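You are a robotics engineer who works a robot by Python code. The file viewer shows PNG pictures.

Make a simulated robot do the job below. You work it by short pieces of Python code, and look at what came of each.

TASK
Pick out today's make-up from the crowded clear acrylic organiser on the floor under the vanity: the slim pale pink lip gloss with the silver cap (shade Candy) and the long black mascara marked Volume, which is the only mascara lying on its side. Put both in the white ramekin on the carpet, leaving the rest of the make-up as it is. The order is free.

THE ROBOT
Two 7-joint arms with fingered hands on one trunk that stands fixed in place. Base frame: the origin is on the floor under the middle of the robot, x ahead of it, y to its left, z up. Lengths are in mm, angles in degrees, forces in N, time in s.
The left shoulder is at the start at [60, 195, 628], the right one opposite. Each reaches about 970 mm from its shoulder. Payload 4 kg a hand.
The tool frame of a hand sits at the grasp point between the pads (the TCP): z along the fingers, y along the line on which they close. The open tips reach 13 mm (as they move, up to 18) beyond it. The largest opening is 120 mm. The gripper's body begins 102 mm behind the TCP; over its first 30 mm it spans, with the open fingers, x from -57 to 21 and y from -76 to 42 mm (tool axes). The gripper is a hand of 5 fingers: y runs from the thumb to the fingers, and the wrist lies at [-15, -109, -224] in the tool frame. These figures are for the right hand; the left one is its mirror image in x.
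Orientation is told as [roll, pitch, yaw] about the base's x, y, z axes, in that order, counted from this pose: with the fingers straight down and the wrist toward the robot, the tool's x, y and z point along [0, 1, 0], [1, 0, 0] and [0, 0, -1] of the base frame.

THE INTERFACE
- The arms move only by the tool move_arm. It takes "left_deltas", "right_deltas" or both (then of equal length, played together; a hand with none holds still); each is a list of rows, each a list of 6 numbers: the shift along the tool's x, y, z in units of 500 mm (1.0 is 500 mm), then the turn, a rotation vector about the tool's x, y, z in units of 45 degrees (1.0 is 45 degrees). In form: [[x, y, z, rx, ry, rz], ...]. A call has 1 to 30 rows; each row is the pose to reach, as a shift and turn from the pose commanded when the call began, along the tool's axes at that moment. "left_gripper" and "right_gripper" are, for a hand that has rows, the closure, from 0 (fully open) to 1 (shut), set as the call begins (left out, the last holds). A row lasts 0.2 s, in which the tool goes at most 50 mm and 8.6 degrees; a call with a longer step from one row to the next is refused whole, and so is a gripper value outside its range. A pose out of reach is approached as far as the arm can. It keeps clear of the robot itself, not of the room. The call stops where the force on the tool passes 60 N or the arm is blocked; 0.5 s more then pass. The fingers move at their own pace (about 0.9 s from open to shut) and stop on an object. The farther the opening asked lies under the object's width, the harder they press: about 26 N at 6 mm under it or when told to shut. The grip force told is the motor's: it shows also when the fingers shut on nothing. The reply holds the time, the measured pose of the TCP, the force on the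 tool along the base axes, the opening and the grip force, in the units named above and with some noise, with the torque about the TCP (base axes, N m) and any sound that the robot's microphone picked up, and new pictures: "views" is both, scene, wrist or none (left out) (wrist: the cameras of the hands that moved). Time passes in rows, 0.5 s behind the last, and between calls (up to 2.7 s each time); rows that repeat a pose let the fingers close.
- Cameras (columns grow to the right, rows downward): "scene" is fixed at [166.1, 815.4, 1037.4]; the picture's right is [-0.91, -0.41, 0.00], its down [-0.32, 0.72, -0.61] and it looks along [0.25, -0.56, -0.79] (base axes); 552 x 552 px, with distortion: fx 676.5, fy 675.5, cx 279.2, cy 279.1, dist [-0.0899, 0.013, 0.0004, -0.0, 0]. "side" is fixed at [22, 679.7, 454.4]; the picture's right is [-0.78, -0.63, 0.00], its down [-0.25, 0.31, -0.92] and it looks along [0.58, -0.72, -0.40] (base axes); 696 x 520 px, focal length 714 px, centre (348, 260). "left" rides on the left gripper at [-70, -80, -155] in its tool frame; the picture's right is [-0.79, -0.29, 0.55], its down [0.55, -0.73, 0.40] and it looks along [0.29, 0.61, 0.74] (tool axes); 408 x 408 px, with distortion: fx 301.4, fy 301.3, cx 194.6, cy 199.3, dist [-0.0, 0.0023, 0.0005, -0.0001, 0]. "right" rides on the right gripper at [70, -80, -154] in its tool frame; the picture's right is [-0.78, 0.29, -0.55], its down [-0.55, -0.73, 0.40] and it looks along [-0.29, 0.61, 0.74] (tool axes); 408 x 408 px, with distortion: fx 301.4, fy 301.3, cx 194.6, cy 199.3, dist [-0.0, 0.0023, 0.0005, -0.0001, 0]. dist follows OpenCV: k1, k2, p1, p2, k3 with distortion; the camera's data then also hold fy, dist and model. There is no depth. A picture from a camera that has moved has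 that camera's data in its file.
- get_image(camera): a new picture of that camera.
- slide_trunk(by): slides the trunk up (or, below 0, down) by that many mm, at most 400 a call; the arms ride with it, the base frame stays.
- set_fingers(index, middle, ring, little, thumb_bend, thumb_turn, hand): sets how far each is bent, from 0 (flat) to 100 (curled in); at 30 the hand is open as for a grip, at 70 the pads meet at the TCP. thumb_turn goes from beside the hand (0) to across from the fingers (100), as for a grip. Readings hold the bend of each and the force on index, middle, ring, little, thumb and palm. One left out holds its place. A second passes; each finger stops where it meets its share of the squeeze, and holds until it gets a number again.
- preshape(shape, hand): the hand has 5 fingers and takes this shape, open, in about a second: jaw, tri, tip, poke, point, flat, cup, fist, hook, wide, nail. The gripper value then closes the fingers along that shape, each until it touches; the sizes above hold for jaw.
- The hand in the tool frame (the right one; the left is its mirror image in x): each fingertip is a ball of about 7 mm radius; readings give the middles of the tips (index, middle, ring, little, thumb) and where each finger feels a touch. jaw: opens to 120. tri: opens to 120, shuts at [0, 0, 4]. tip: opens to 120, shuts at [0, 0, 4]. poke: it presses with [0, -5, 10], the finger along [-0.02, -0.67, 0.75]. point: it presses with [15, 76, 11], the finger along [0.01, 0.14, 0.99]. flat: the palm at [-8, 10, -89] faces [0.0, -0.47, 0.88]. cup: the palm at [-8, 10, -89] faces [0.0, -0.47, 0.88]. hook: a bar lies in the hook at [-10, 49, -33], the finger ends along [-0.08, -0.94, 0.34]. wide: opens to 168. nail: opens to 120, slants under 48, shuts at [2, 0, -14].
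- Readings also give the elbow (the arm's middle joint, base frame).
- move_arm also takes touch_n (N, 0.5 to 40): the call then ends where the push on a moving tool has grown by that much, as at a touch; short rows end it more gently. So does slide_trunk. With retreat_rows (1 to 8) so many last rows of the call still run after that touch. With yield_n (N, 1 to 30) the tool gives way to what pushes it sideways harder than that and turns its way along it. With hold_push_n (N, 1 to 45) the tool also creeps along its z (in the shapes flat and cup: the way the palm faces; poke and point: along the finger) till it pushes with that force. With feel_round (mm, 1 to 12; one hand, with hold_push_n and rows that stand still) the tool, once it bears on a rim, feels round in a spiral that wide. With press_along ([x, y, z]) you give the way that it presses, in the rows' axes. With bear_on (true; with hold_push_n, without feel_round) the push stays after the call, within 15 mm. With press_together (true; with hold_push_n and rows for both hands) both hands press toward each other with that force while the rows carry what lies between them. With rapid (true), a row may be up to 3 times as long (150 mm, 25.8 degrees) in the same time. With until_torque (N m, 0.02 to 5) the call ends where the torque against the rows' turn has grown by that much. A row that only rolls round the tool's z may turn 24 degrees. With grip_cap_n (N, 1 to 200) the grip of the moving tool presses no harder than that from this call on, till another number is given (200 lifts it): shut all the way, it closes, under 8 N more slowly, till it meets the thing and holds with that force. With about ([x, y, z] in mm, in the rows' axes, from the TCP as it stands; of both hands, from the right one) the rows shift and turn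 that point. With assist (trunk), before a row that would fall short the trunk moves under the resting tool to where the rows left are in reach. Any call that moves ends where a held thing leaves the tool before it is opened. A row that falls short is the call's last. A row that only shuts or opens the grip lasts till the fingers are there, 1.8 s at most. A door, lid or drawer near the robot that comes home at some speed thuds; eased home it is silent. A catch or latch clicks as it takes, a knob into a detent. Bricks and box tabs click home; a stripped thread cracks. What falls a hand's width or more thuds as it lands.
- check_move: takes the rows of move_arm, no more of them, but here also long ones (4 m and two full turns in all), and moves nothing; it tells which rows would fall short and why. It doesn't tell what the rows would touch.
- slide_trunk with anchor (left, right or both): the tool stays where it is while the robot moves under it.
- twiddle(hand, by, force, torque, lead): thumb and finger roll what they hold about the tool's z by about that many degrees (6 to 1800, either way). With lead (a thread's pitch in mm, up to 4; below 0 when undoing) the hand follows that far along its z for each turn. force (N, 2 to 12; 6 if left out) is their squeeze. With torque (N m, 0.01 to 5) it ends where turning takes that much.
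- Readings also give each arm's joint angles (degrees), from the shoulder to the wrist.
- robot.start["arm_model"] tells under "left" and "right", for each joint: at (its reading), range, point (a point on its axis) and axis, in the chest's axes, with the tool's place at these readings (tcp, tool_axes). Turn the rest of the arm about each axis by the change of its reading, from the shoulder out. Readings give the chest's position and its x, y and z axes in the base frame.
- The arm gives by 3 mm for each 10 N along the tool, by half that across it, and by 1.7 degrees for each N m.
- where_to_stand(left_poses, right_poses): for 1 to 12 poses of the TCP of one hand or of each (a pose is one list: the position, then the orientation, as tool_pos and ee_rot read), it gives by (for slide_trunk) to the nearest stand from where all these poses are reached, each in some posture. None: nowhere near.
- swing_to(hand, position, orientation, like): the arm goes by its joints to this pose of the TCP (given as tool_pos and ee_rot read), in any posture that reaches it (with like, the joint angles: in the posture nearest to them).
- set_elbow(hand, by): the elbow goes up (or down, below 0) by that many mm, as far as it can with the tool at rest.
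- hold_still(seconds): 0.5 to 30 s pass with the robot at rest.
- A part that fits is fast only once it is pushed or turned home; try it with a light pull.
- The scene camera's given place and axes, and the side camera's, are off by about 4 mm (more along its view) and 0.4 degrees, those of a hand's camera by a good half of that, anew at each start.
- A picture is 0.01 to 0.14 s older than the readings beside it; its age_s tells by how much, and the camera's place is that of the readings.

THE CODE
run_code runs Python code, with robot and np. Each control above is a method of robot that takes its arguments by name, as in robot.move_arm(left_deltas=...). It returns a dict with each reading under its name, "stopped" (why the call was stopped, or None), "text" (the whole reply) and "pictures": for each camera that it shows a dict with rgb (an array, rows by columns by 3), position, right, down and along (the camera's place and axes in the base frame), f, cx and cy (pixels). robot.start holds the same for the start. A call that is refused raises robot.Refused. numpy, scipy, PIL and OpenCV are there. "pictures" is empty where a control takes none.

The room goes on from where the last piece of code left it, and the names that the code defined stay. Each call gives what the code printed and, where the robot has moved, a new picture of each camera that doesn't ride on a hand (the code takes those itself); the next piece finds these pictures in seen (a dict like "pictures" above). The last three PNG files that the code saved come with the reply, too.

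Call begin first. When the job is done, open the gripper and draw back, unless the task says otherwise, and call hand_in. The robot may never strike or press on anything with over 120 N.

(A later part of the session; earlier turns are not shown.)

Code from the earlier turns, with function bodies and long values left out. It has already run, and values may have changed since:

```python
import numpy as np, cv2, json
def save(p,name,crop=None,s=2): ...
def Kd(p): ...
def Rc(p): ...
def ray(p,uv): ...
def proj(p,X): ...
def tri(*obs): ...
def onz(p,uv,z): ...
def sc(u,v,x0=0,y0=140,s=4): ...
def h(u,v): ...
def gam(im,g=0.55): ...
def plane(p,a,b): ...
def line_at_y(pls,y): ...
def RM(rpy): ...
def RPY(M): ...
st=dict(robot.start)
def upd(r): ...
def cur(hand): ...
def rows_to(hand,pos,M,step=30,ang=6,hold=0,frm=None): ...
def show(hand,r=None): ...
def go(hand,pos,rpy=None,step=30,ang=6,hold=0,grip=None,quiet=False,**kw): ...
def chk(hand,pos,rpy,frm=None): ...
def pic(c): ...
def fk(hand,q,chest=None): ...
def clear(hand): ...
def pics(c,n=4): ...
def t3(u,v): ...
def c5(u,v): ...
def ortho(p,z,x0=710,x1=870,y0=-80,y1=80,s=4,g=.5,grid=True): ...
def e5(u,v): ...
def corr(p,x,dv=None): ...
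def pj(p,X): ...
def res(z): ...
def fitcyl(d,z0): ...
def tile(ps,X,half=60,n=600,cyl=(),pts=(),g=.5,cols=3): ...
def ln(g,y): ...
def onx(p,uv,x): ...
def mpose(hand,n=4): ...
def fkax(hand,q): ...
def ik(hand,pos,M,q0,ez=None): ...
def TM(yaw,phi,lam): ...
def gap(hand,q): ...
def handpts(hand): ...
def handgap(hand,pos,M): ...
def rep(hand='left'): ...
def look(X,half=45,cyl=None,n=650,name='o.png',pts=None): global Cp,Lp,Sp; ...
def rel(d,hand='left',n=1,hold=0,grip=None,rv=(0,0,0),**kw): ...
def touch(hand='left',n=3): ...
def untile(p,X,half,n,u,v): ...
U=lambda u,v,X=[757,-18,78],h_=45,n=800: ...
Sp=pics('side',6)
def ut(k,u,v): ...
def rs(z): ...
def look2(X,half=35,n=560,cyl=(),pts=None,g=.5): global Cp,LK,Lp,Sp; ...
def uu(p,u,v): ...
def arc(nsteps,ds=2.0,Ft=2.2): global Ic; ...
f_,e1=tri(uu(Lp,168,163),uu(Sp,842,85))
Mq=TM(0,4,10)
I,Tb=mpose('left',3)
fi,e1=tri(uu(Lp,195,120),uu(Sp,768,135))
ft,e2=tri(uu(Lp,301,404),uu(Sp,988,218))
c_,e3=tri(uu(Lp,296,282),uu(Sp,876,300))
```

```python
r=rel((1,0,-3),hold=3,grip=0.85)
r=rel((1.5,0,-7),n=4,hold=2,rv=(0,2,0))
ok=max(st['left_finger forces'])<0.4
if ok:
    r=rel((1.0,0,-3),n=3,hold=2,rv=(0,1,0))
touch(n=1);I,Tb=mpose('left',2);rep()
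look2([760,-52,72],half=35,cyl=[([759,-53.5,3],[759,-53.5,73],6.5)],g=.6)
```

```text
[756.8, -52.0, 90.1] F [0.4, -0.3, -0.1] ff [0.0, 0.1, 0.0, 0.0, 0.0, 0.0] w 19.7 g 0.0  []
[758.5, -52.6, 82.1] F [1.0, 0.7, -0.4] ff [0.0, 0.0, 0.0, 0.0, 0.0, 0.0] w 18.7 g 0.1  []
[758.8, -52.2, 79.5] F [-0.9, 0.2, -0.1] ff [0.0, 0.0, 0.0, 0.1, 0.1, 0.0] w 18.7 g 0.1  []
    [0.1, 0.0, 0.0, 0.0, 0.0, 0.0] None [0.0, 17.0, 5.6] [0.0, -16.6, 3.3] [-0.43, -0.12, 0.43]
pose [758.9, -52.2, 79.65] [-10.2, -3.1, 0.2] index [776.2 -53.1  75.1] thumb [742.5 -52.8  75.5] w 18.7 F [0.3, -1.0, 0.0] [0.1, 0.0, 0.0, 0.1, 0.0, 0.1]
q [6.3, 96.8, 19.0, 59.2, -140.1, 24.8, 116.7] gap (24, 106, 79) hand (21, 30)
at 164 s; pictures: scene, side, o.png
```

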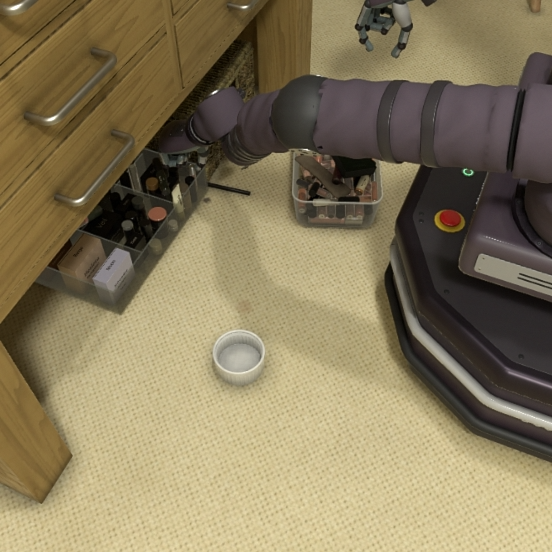

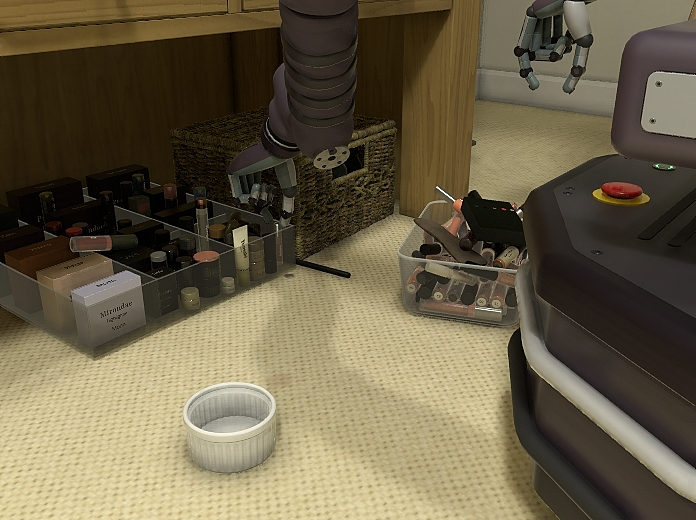

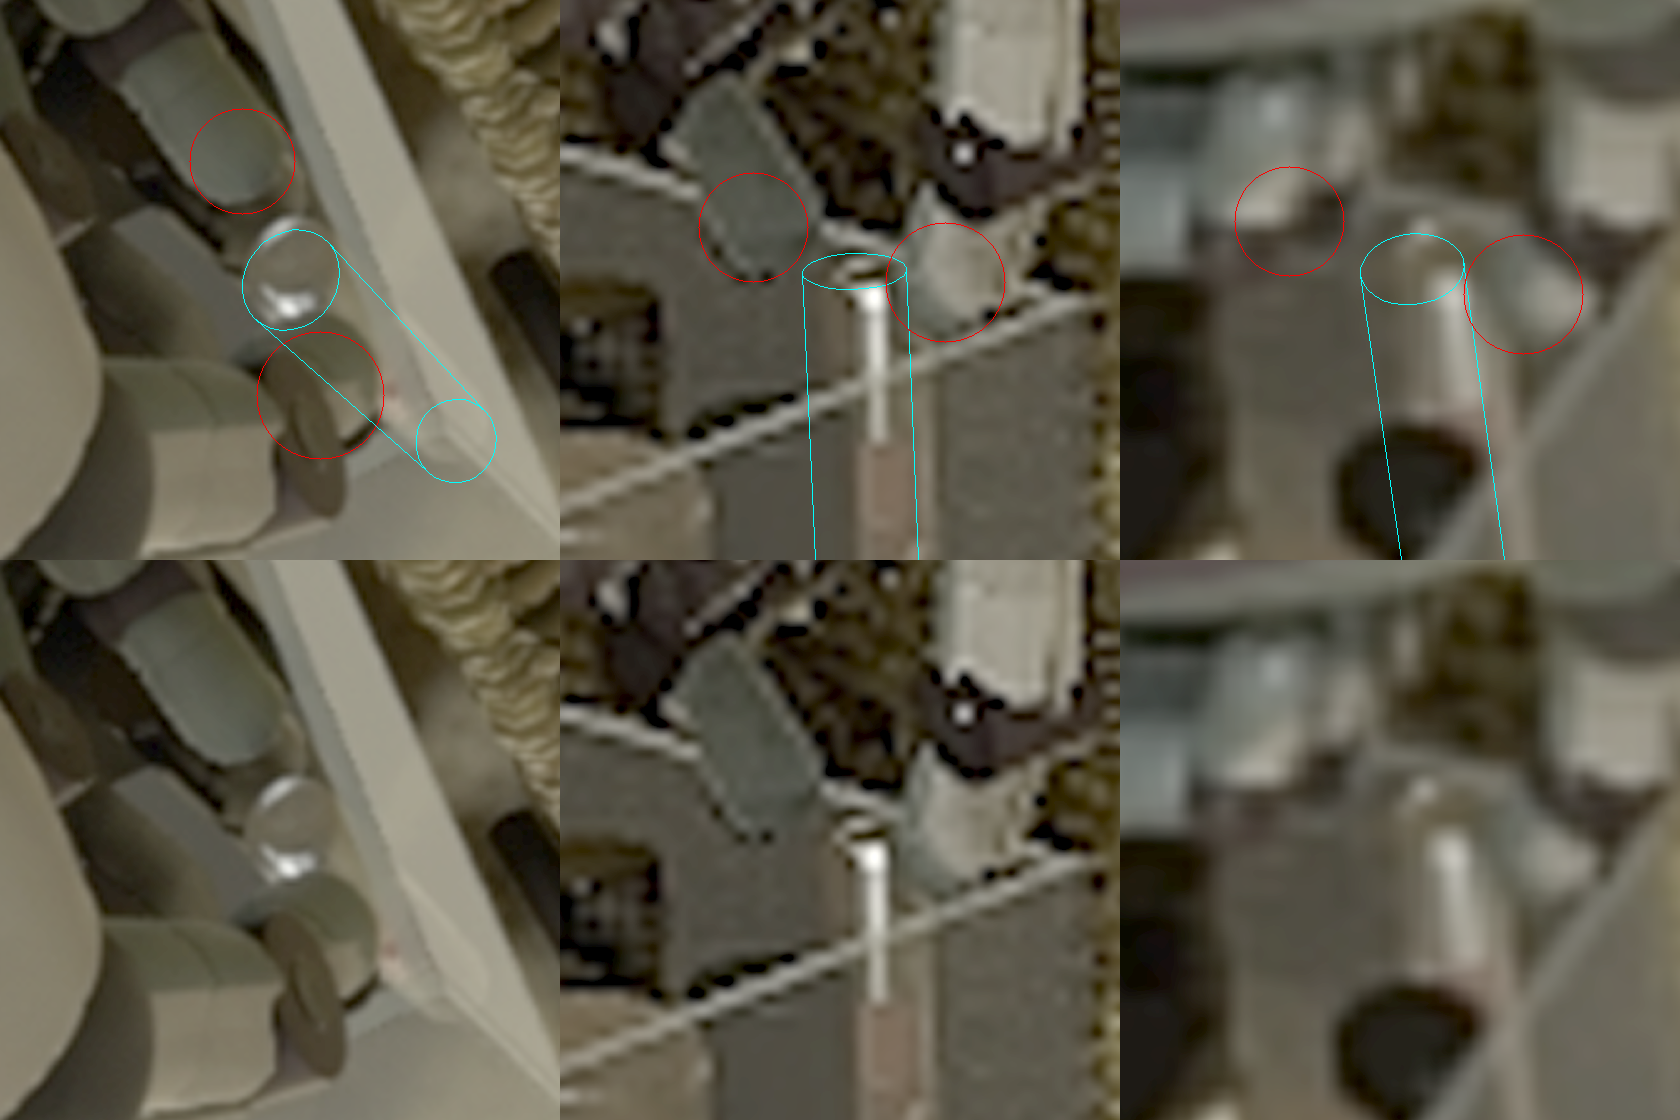

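```python
fi,e1=tri(uu(Lp,234,152),uu(Sp,762,222));ft,e2=tri(uu(Lp,315,380),uu(Sp,957,272));c_,e3=tri(uu(Lp,290,268),uu(Sp,875,278))
print(fi,e1,ft,e2,c_,e3);print('cap - mid',c_-(fi+ft)/2)
for d in[(0.3,0,-1.5),(0.6,0,-1.5),(0.7,0,-1.5),(0.8,0,-1.5),(0.8,0,-1.5)]:
    r=rel(d,hold=2)
    if max(r['left_finger forces'])>0.35 or np.linalg.norm(r['left_mean force'])>1.5:break
touch(n=2);I,Tb=mpose('left',1);rep()
look2([760,-52,72],half=35,cyl=[([759,-53.5,3],[759,-53.5,73],6.5)],g=.6)
```

```text
[776.1 -53.5  76.2] [1.1, 1.1] [742.7 -53.9  77. ] [1.1, 1.1] [758.7 -54.9  72.6] [1.8, 1.8]
cap - mid [-0.7 -1.2 -4. ]
[760.1, -52.4, 77.9] F [0.9, 0.2, 1.2] ff [0.0, 0.1, 0.0, 0.1, 1.7, 0.0] w 16.6 g 0.0  []
    [0.1, 0.0, 0.1, 0.1, 1.7, 0.1] [None, None, None, None, [-4.7, -24.9, 5.2]] [0.0, 17.0, 5.6] [0.0, -16.5, 4.4] [1.02, -0.11, 1.36]
    [0.0, 0.1, 0.0, 0.1, 2.2, 0.0] [None, None, None, None, [-4.0, -24.4, 6.2]] [0.0, 17.0, 5.6] [-0.4, -16.3, 2.5] [1.32, -0.55, 0.73]
pose [760.4, -52.4, 78.1] [-10.2, -3.1, 0.2] index [777.7 -53.3  73.5] thumb [744.4 -52.8  73.1] w 16.8 F [3.4, -0.5, 1.3] [0.0, 0.1, 0.0, 0.0, 3.1, 0.1]
q [6.2, 97.1, 19.0, 58.6, -139.7, 24.6, 116.4] gap (25, 107, 78) hand (21, 30)
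at 166 s; pictures: scene, side, o.png
```

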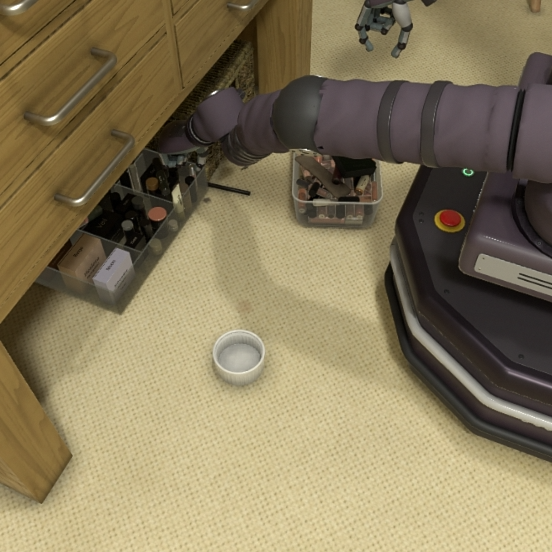

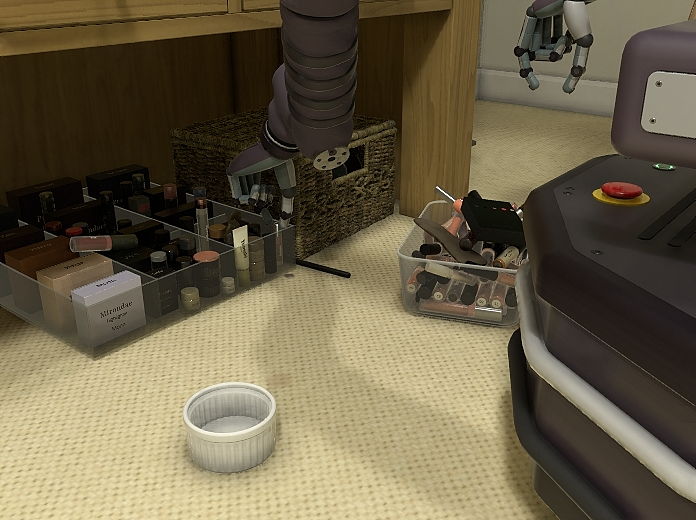

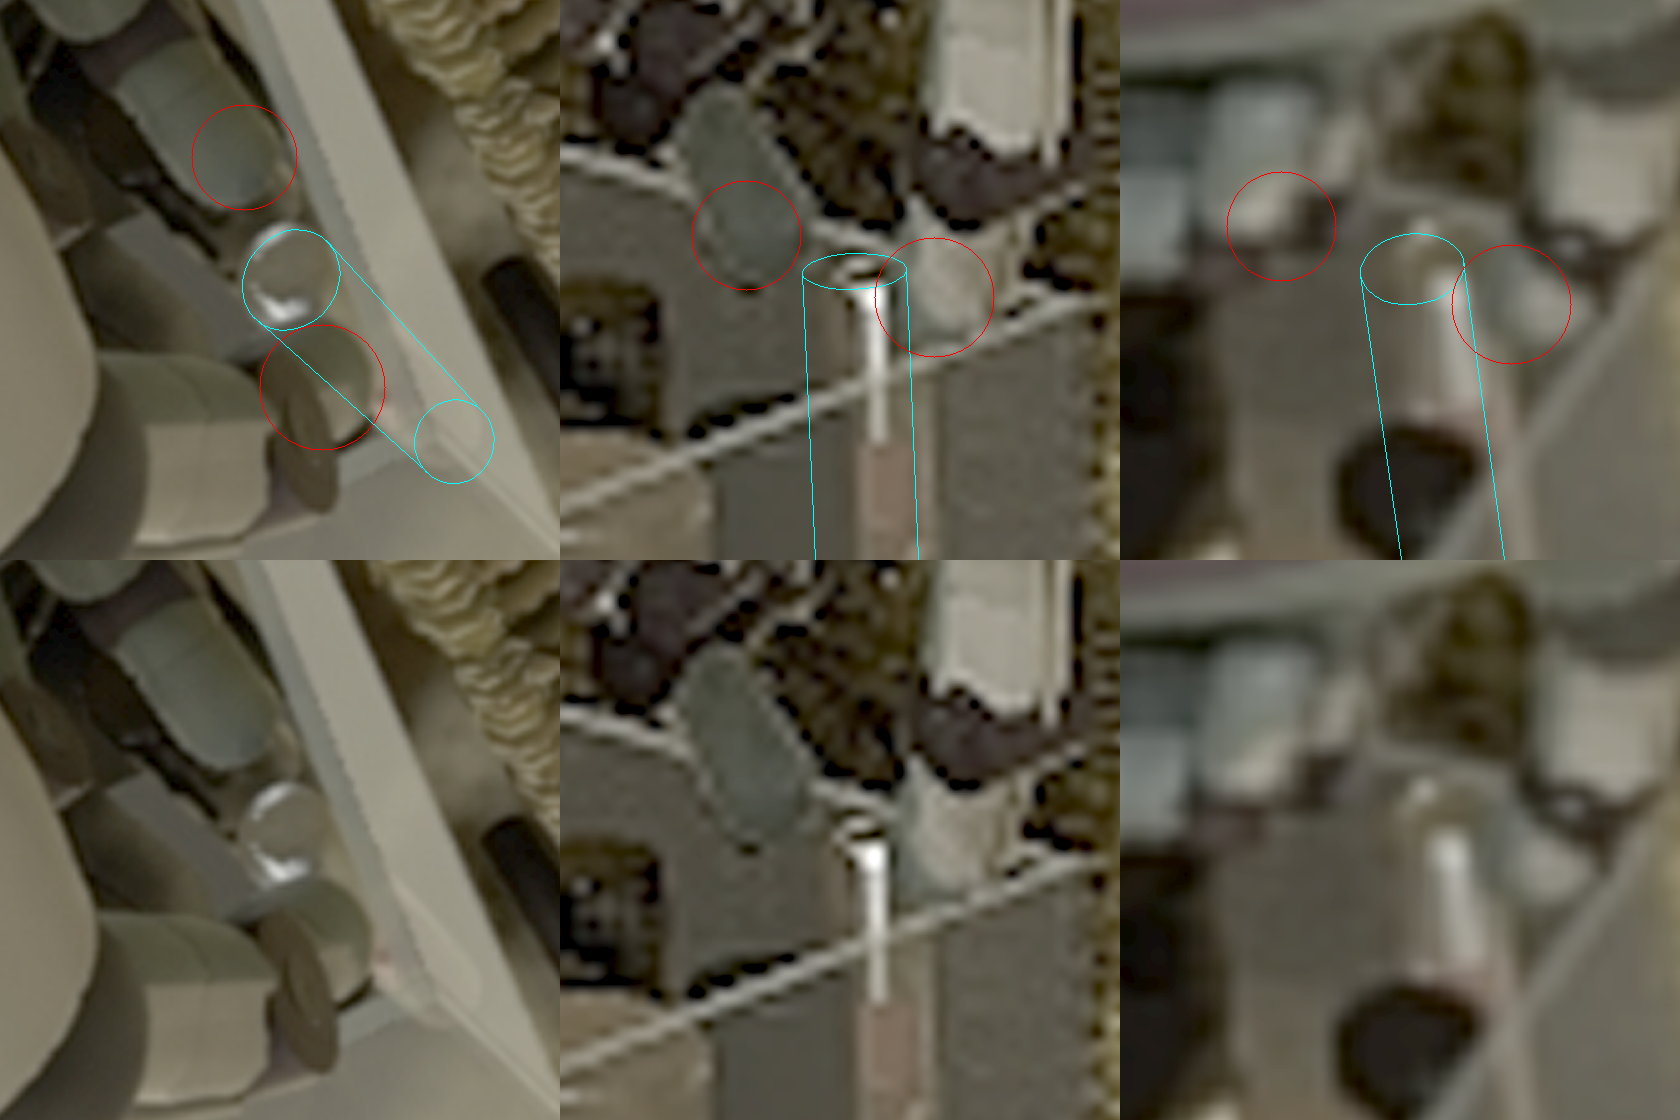

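```python
r=rel((1.6,0,0),n=2,hold=2);touch(n=1)
for i in range(5):
    F=max(st['left_finger forces'])
    d=(0.8,0,0) if F>0.5 else (0.8,0,-1.5)
    r=rel(d,n=2,hold=2);print(d,r.get('left_touch'))
    if max(r['left_finger forces'])>3:break
touch(n=1);I,Tb=mpose('left',1);rep()
look2([760,-52,72],half=35,cyl=[([759,-53.5,3],[759,-53.5,73],6.5)],g=.6)
```

```text
[761.6, -51.6, 78.1] F [2.1, -0.3, 2.5] ff [0.0, 0.0, 0.0, 0.0, 2.5, 0.1] w 18.2 g 0.0  []
    [0.1, 0.1, 0.0, 0.0, 1.9, 0.1] [None, None, None, None, [-4.4, -26.1, 5.9]] [0.0, 17.0, 5.6] [-0.6, -17.5, 4.5] [1.27, -0.47, 1.57]
[761.6, -51.7, 77.9] F [0.6, -1.3, 0.8] ff [0.1, 0.0, 0.1, 0.0, 0.7, 0.1] w 18.9 g 0.2  []
(0.8, 0, 0) [None, None, None, None, [-2.7, -27.0, 6.6]]
[762.8, -52.4, 78.6] F [0.2, 0.3, 0.0] ff [0.0, 0.0, 0.0, 0.1, 0.0, 0.1] w 18.3 g 0.1  []
(0.8, 0, 0) None
[762.9, -52.0, 77.7] F [-0.2, 0.0, -0.1] ff [0.0, 0.0, 0.1, 0.0, 0.1, 0.1] w 18.3 g 0.0  []
(0.8, 0, -1.5) None
[763.7, -52.3, 76.8] F [0.5, 0.0, 0.0] ff [0.1, 0.0, 0.0, 0.1, 0.0, 0.1] w 18.3 g 0.1  []
(0.8, 0, -1.5) None
[764.8, -53.2, 74.9] F [0.4, 0.6, 0.3] ff [0.0, 0.0, 0.0, 0.0, 0.0, 0.0] w 18.3 g 0.1  []
(0.8, 0, -1.5) None
    [0.1, 0.1, 0.1, 0.1, 0.0, 0.0] None [0.0, 17.0, 5.6] [-0.4, -18.0, 3.9] [-0.23, 0.35, 0.35]
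pose [765.0, -53.2, 74.9] [-10.2, -3.2, 0.2] index [782.3 -54.1  70.3] thumb [747.2 -54.3  70.1] w 18.3 F [-0.2, -0.3, 0.9] [0.0, 0.1, 0.1, 0.0, 0.1, 0.0]
q [5.6, 98.4, 18.4, 56.0, -138.2, 23.4, 115.2] gap (29, 111, 72) hand (20, 30)
at 173 s; pictures: scene, side, o.png
```

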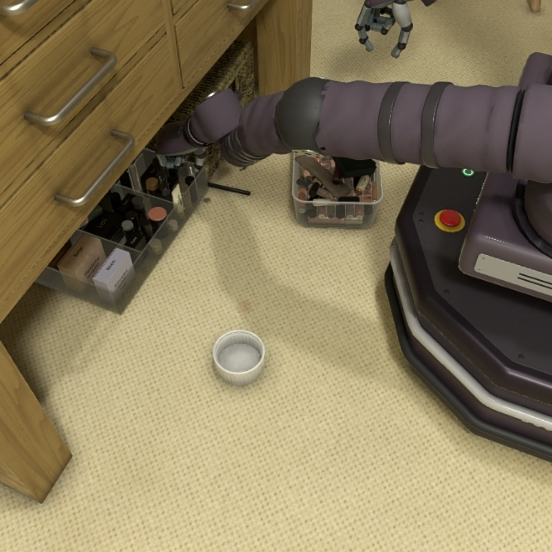

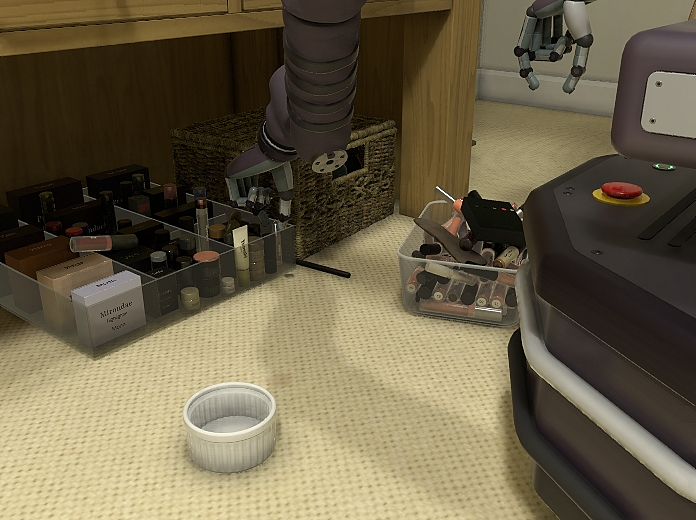

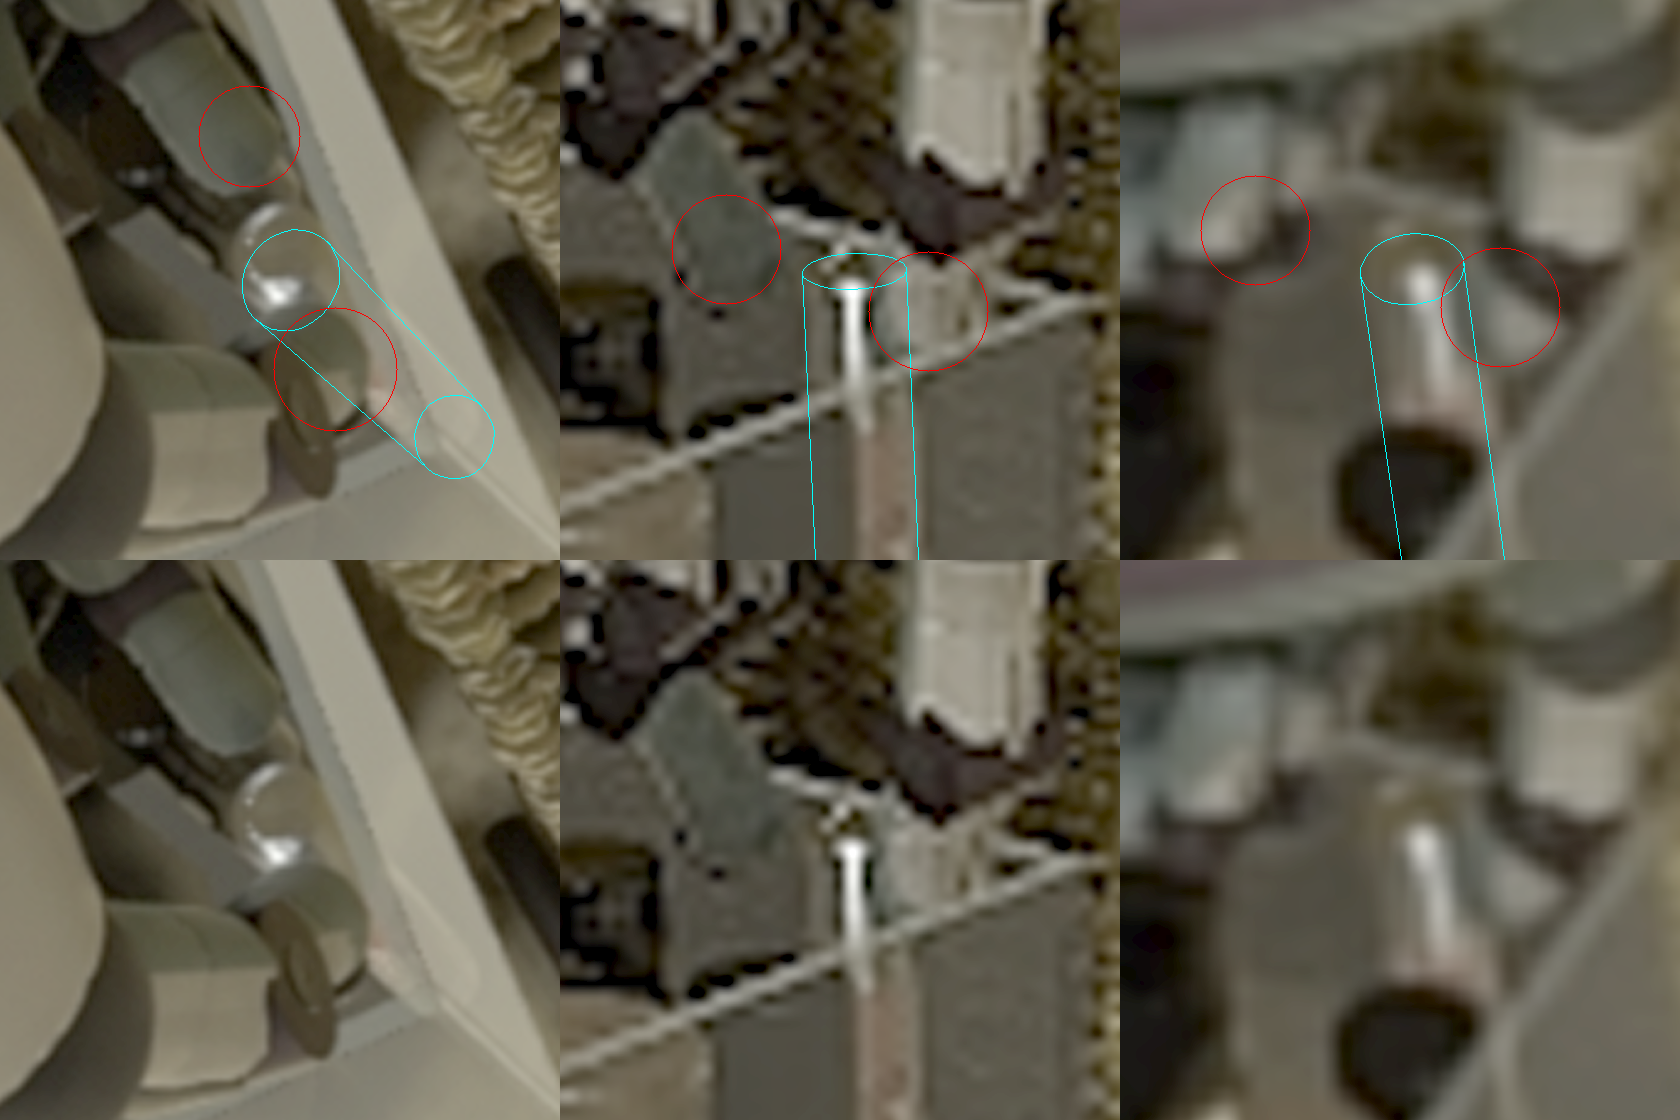

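```python
fi,e1=tri(uu(Lp,232,142),uu(Sp,733,255));ft,e2=tri(uu(Lp,310,365),uu(Sp,930,305));c_,e3=tri(uu(Lp,282,256),uu(Sp,850,268))
print(fi,e1,ft,e2,c_,e3);off=c_-(fi+ft)/2;print('cap - mid',off)
for i in range(2):
    r=rel((0.6,-0.2,-1.3),n=2,hold=2);print(r.get('left_touch'))
    if max(r['left_finger forces'])>1.0:break
if abs(off[1])<2 and max(r['left_finger forces'])<2:
    r=rel((-1.0,0,0),n=3,hold=5,grip=1.0,grip_cap_n=6)
touch(n=2);I,Tb=mpose('left',1);rep()
look2([760,-52,72],half=35,cyl=[([759,-53.5,3],[759,-53.5,73],6.5)],g=.6)
```

```text
[780.8 -52.5  71.1] [1.3, 1.3] [746.9 -52.9  72.1] [1.3, 1.3] [761.3 -54.1  73.2] [0.9, 0.9]
cap - mid [-2.55 -1.4   1.6 ]
[766.7, -52.7, 72.2] F [-0.5, -0.2, -0.2] ff [0.0, 0.0, 0.0, 0.1, 0.0, 0.0] w 18.3 g 0.1  []
None
[765.4, -53.1, 71.4] F [-0.5, 0.2, 0.0] ff [0.1, 0.0, 0.0, 0.1, 0.0, 0.0] w 18.3 g 0.1  []
None
[765.4, -53.0, 71.3] F [-0.1, 1.8, 0.7] ff [5.0, 0.0, 0.0, 0.0, 5.3, 0.1] w 8.6 g 6.1  []
    [4.9, 0.0, 0.0, 0.0, 5.2, 0.1] [[-0.8, 6.0, 4.2], None, None, None, [-1.0, -7.3, 4.1]] [0.3, 11.5, 5.4] [-0.5, -12.9, 3.6] [0.43, 1.06, 0.0]
    [5.0, 0.0, 0.0, 0.1, 5.2, 0.0] [[-0.9, 6.1, 5.3], None, None, None, [-1.6, -7.2, 4.1]] [0.3, 11.5, 5.4] [-0.5, -12.9, 3.6] [-0.12, 1.1, 0.09]
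pose [765.4, -53.1, 71.3] [-10.1, -3.2, 0.2] index [777.2 -53.7  66.6] thumb [752.7 -54.3  67.1] w 8.6 F [0.6, 1.0, -0.7] [5.0, 0.0, 0.0, 0.0, 5.1, 0.1]
q [5.4, 99.0, 18.3, 55.0, -137.8, 23.0, 114.9] gap (31, 113, 70) hand (20, 28)
at 179 s; pictures: scene, side, o.png
```

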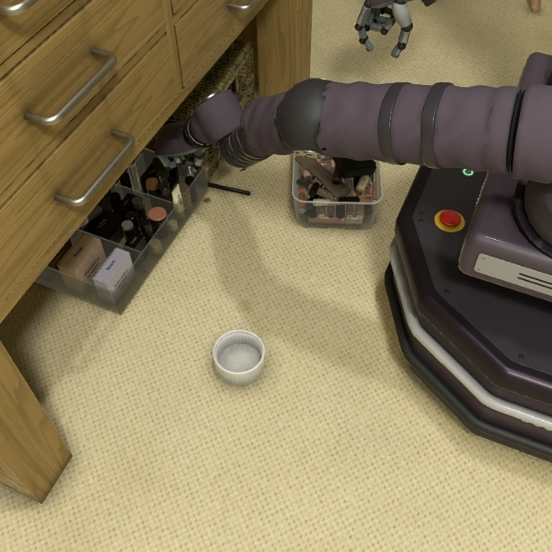

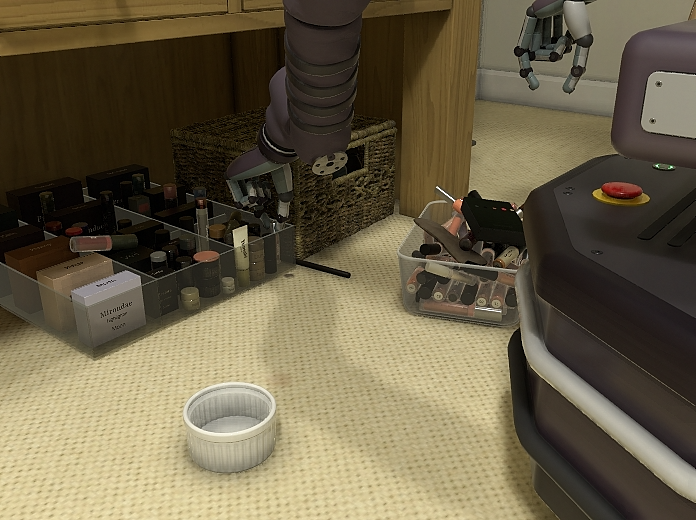

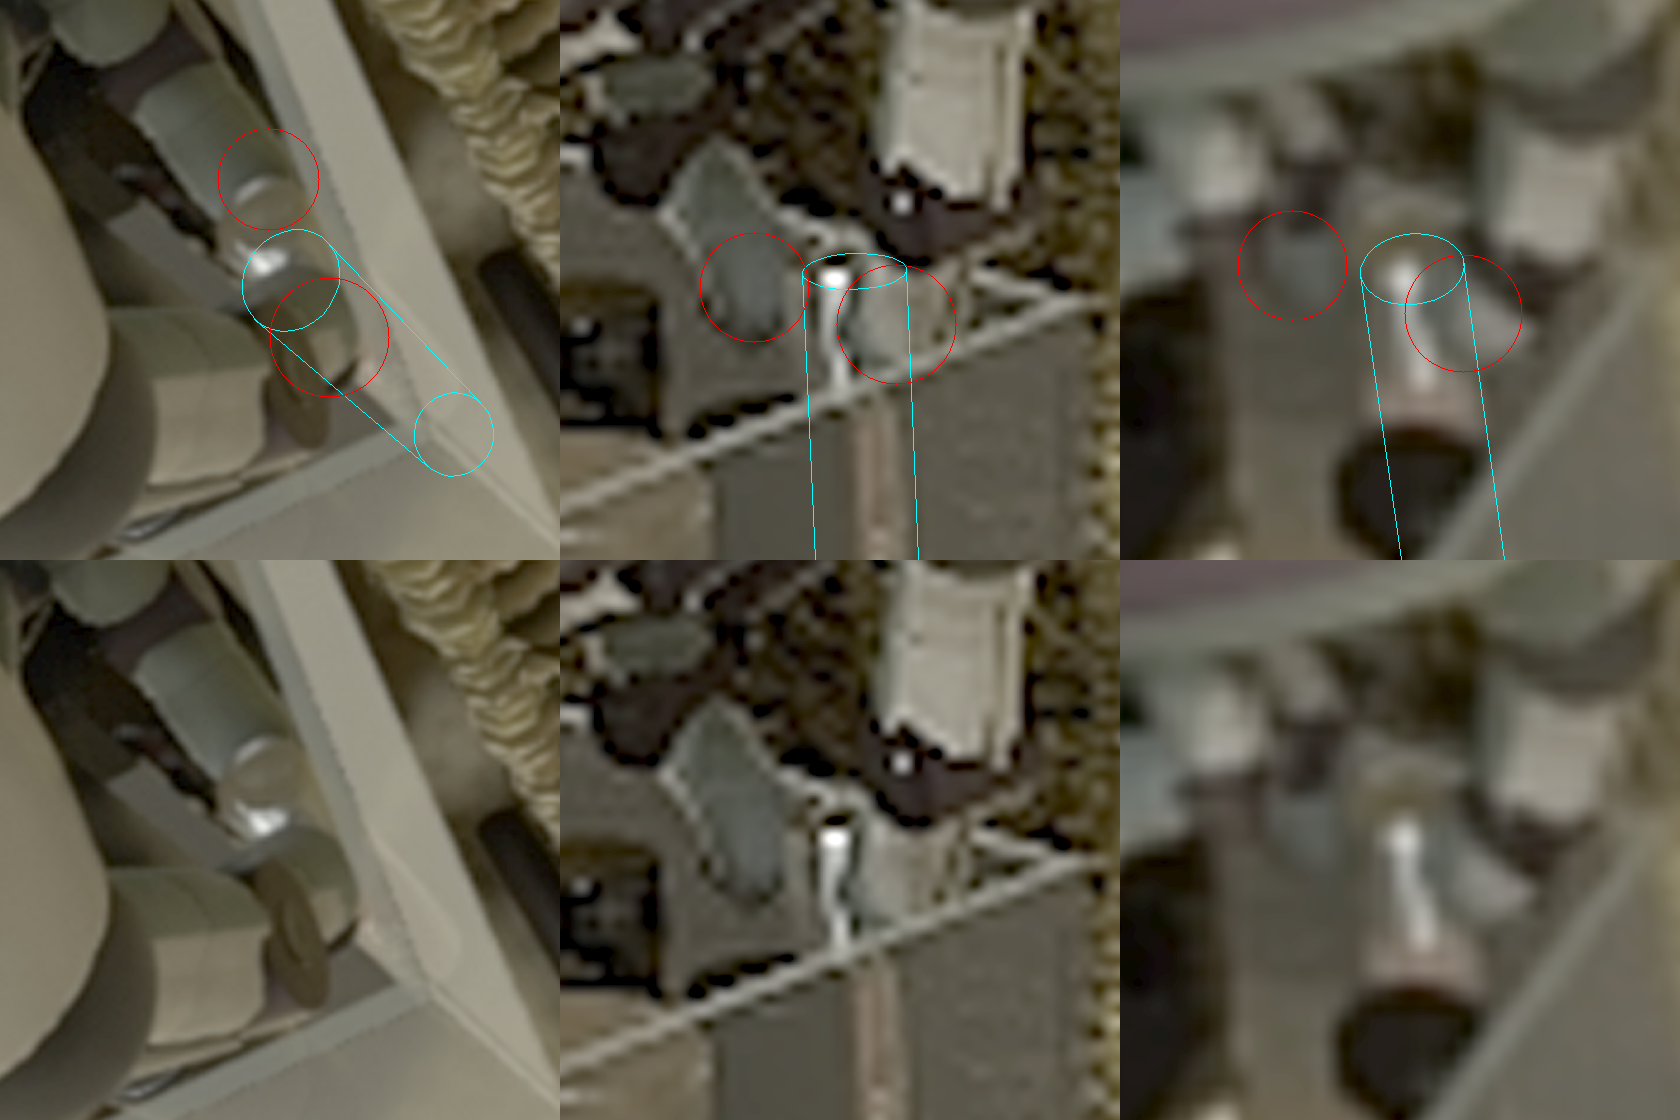

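```python
r=rel((0,1.5,2),n=3,hold=1);touch(n=2)
r=rel((-2,0.5,10),n=5,hold=1,rv=(0,-3,0));touch(n=3)
I,Tb=mpose('left',1);rep()
look2([760,-52,55],half=55,g=.6)
```

```text
[764.5, -51.9, 74.0] F [-0.3, 0.0, 0.1] ff [4.8, 0.1, 0.0, 0.0, 5.0, 0.1] w 8.6 g 5.8  []
    [4.7, 0.0, 0.0, 0.0, 5.0, 0.0] [[-1.0, 5.9, 4.1], None, None, None, [-0.7, -7.2, 4.2]] [0.3, 11.5, 5.4] [-0.5, -12.9, 3.6] [-0.17, -0.06, -0.1]
    [4.8, 0.1, 0.0, 0.1, 4.8, 0.1] [[-0.6, 5.8, 5.5], None, None, None, [-0.8, -7.1, 3.9]] [0.3, 11.5, 5.4] [0.1, -13.4, 2.6] [0.01, -0.35, -0.17]
[764.4, -51.3, 84.8] F [-0.4, -0.2, -0.5] ff [4.6, 0.0, 0.0, 0.0, 4.7, 0.1] w 7.5 g 6.3  []
    [4.6, 0.0, 0.0, 0.1, 4.9, 0.1] [[-1.0, 5.8, 5.2], None, None, None, [-1.5, -7.1, 4.2]] [0.3, 11.5, 5.4] [0.1, -13.4, 2.6] [-0.07, 0.03, -0.09]
    [4.6, 0.0, 0.0, 0.0, 4.7, 0.1] [[-1.6, 6.1, 5.6], None, None, None, [-1.2, -7.2, 4.1]] [0.3, 11.5, 5.4] [0.1, -13.4, 2.6] [0.05, 0.26, -0.63]
    [4.7, 0.1, 0.1, 0.0, 4.9, 0.0] [[-1.0, 5.8, 5.5], None, None, None, [-1.0, -7.1, 4.2]] [0.3, 11.5, 5.4] [0.1, -13.4, 2.6] [-0.1, 0.03, -0.2]
pose [764.7, -51.4, 84.6] [-9.8, -5.9, 0.2] index [776.7 -52.   80.4] thumb [753.1 -52.7  80.3] w 7.6 F [-0.3, 0.5, -0.6] [4.7, 0.1, 0.0, 0.0, 4.9, 0.0]
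q [8.1, 97.2, 20.9, 59.7, -147.1, 26.9, 119.9] gap (28, 108, 82) hand (22, 35)
at 184 s; pictures: scene, side, o.png
```

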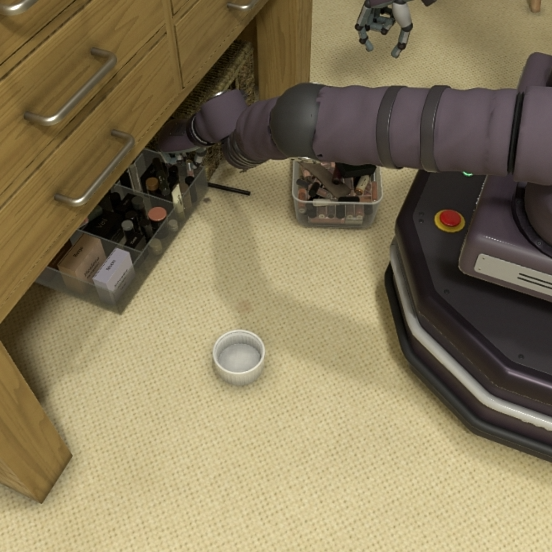

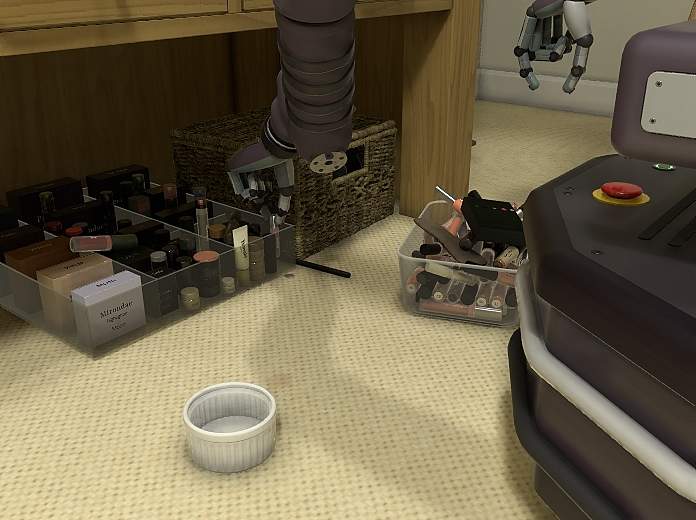

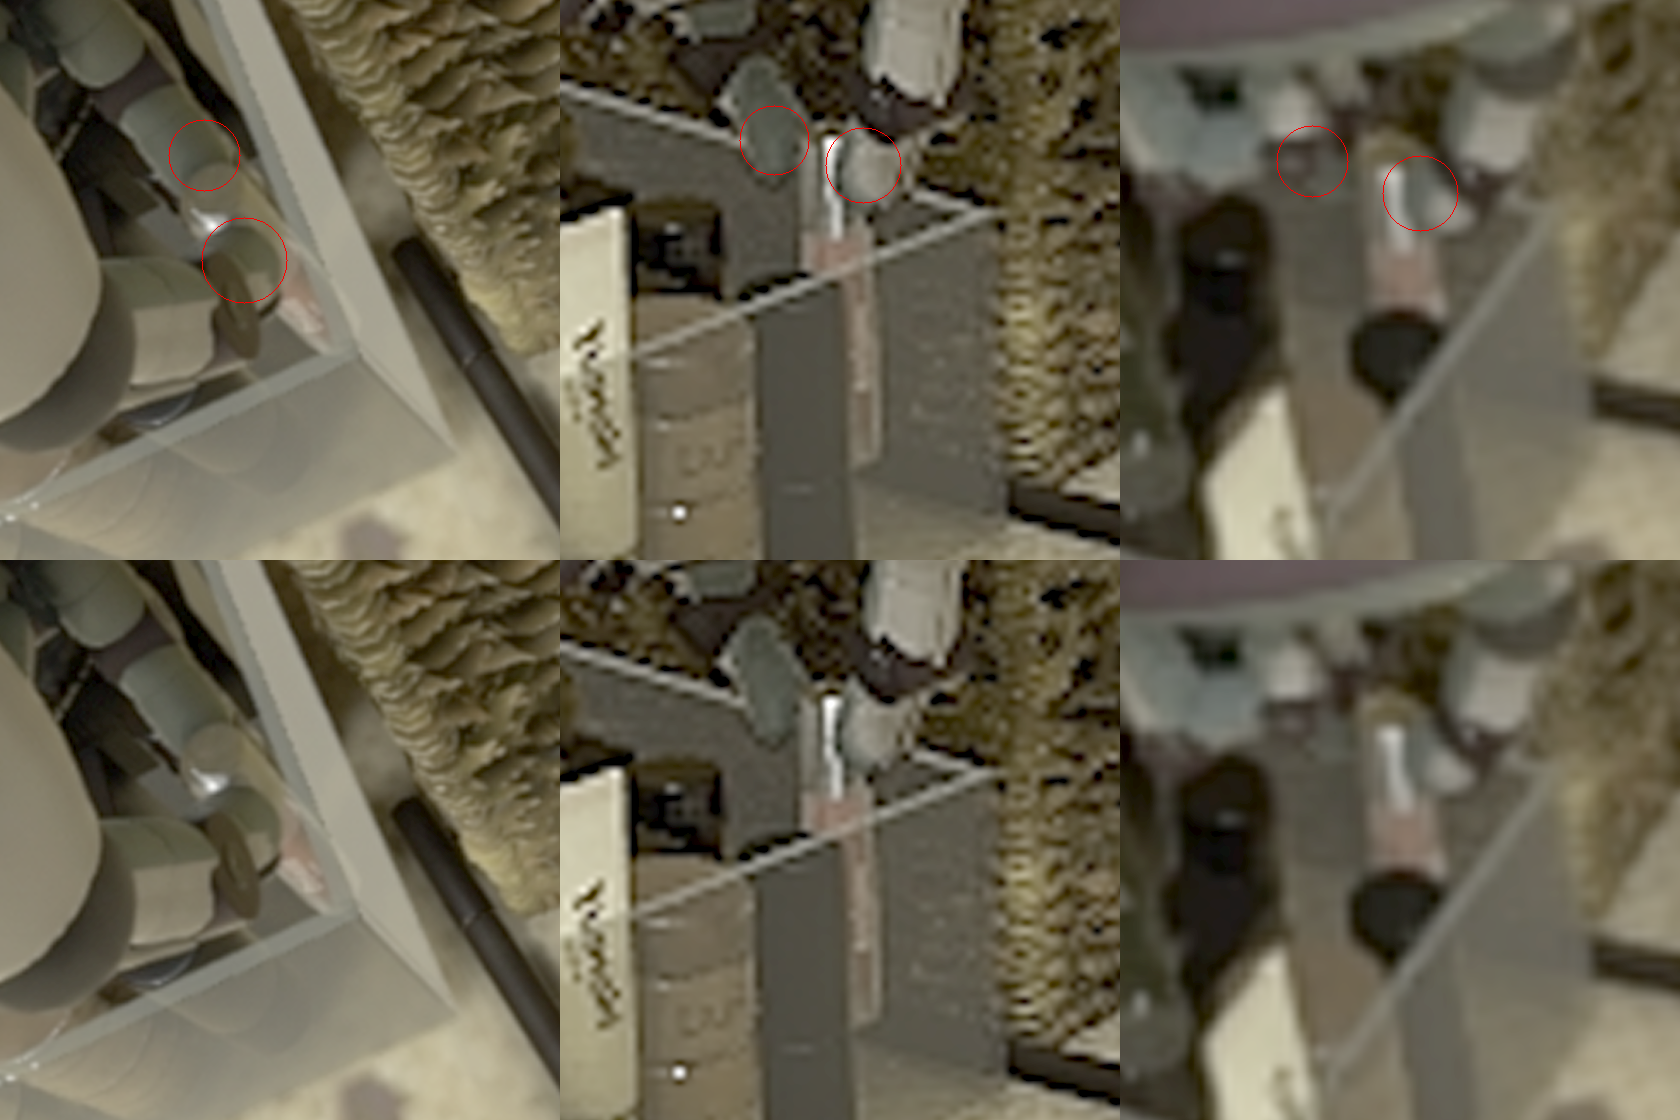

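```python
bt=RM([-10.1,-3.2,0.2]).T@(np.array([759.5,-54,3])-[765.4,-53,71.3]);print(bt)
WP=[([756,-50,102],TM(2,11,8)),([748,-49,125],TM(6,17,5)),([738,-48,148],TM(10,21,3)),([728,-46,160],TM(12,22,2))]
for pos,M in WP:
    pos=np.array(pos,float);b=pos+M@bt;t=(pos[2]-74)/(pos[2]-b[2])
    qq,er=ik('left',pos,M,np.array(st['left_joint angles']),490);print(pos,'bottom',b.round(),'at rim',(pos+(b-pos)*t).round(),qq.round(),round(er,1),gap('left',qq),handgap('left',pos,M))
for pos,M in WP[:2]:
    go('left',pos,M,step=4,ang=1.5);rep()
    if min(gap('left',st['left_joint angles']))<18 or st['left_finger forces'][0]<2:break
touch(n=1);I,Tb=mpose('left',1)
look2([755,-50,90],half=65,g=.6)
```

```text
[10.93685977 -9.70685862 66.98404283]
[756. -50. 102.] bottom [759. -48.  34.] at rim [757. -49.  74.] [  13.   97.   28.   67. -157.   38.  121.] 0.0 (35, 98, 100) (23, 48)
[748. -49. 125.] bottom [758. -43.  57.] at rim [755. -44.  74.] [  14.   97.   31.   73. -162.   52.  123.] 0.0 (47, 91, 121) (25, 72)
[738. -48. 148.] bottom [752. -38.  82.] at rim [753. -37.  74.] [  14.   97.   34.   78. -164.   63.  123.] 0.0 (58, 84, 141) (27, 90)
[728. -46. 160.] bottom [742. -34.  94.] at rim [746. -31.  74.] [  15.   97.   36.   81. -164.   69.  122.] 0.0 (59, 81, 155) (30, 100)
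t 185.9 stop None tool_pos=[755.0, -48.8, 100.7] ee_rot=[-8.6, -11.0, 1.6] force=[0.4, 0.6, -0.2] grip_width=7.5 grasp_force=5.8 elbow=[406.0, 221.7, 501.4] finger forces=[4.7, 0.1, 0.0, 0.0, 5.0, 0.0] chest [1.3, -0.1, 581.7]
  > left joints allow a turn about the tool's z of: [10.0, -60.0]
q [10.7, 95.1, 23.4, 67.4, -157.6, 36.1, 126.5] gap (35, 100, 101) hand (25, 46)
t 188.0 stop None tool_pos=[747.4, -49.8, 125.0] ee_rot=[-4.6, -17.0, 6.1] force=[-0.3, -0.2, 0.2] grip_width=7.9 grasp_force=6.2 elbow=[411.4, 206.7, 519.0] finger forces=[5.0, 0.0, 0.1, 0.1, 5.1, 0.0] chest [1.2, -0.1, 580.9]
  > left joints allow a turn about the tool's z of: [10.0, -70.0]
q [8.2, 92.9, 22.5, 73.9, -158.1, 50.0, 130.5] gap (45, 87, 121) hand (24, 73)
    [5.0, 0.1, 0.0, 0.0, 5.1, 0.1] [[-1.6, 6.7, 4.9], None, None, None, [-1.2, -7.1, 3.8]] [0.3, 11.5, 5.4] [-0.7, -12.0, 3.2] [-0.07, 0.23, -0.72]
pose [747.1, -50.2, 124.8] [-4.6, -16.9, 6.0] index [759.6 -49.  123. ] thumb [736.7 -52.3 118.3] w 7.9 F [0.0, -0.3, 0.4] [4.8, 0.1, 0.0, 0.0, 5.1, 0.1]
at 189 s; pictures: scene, side, o.png
```

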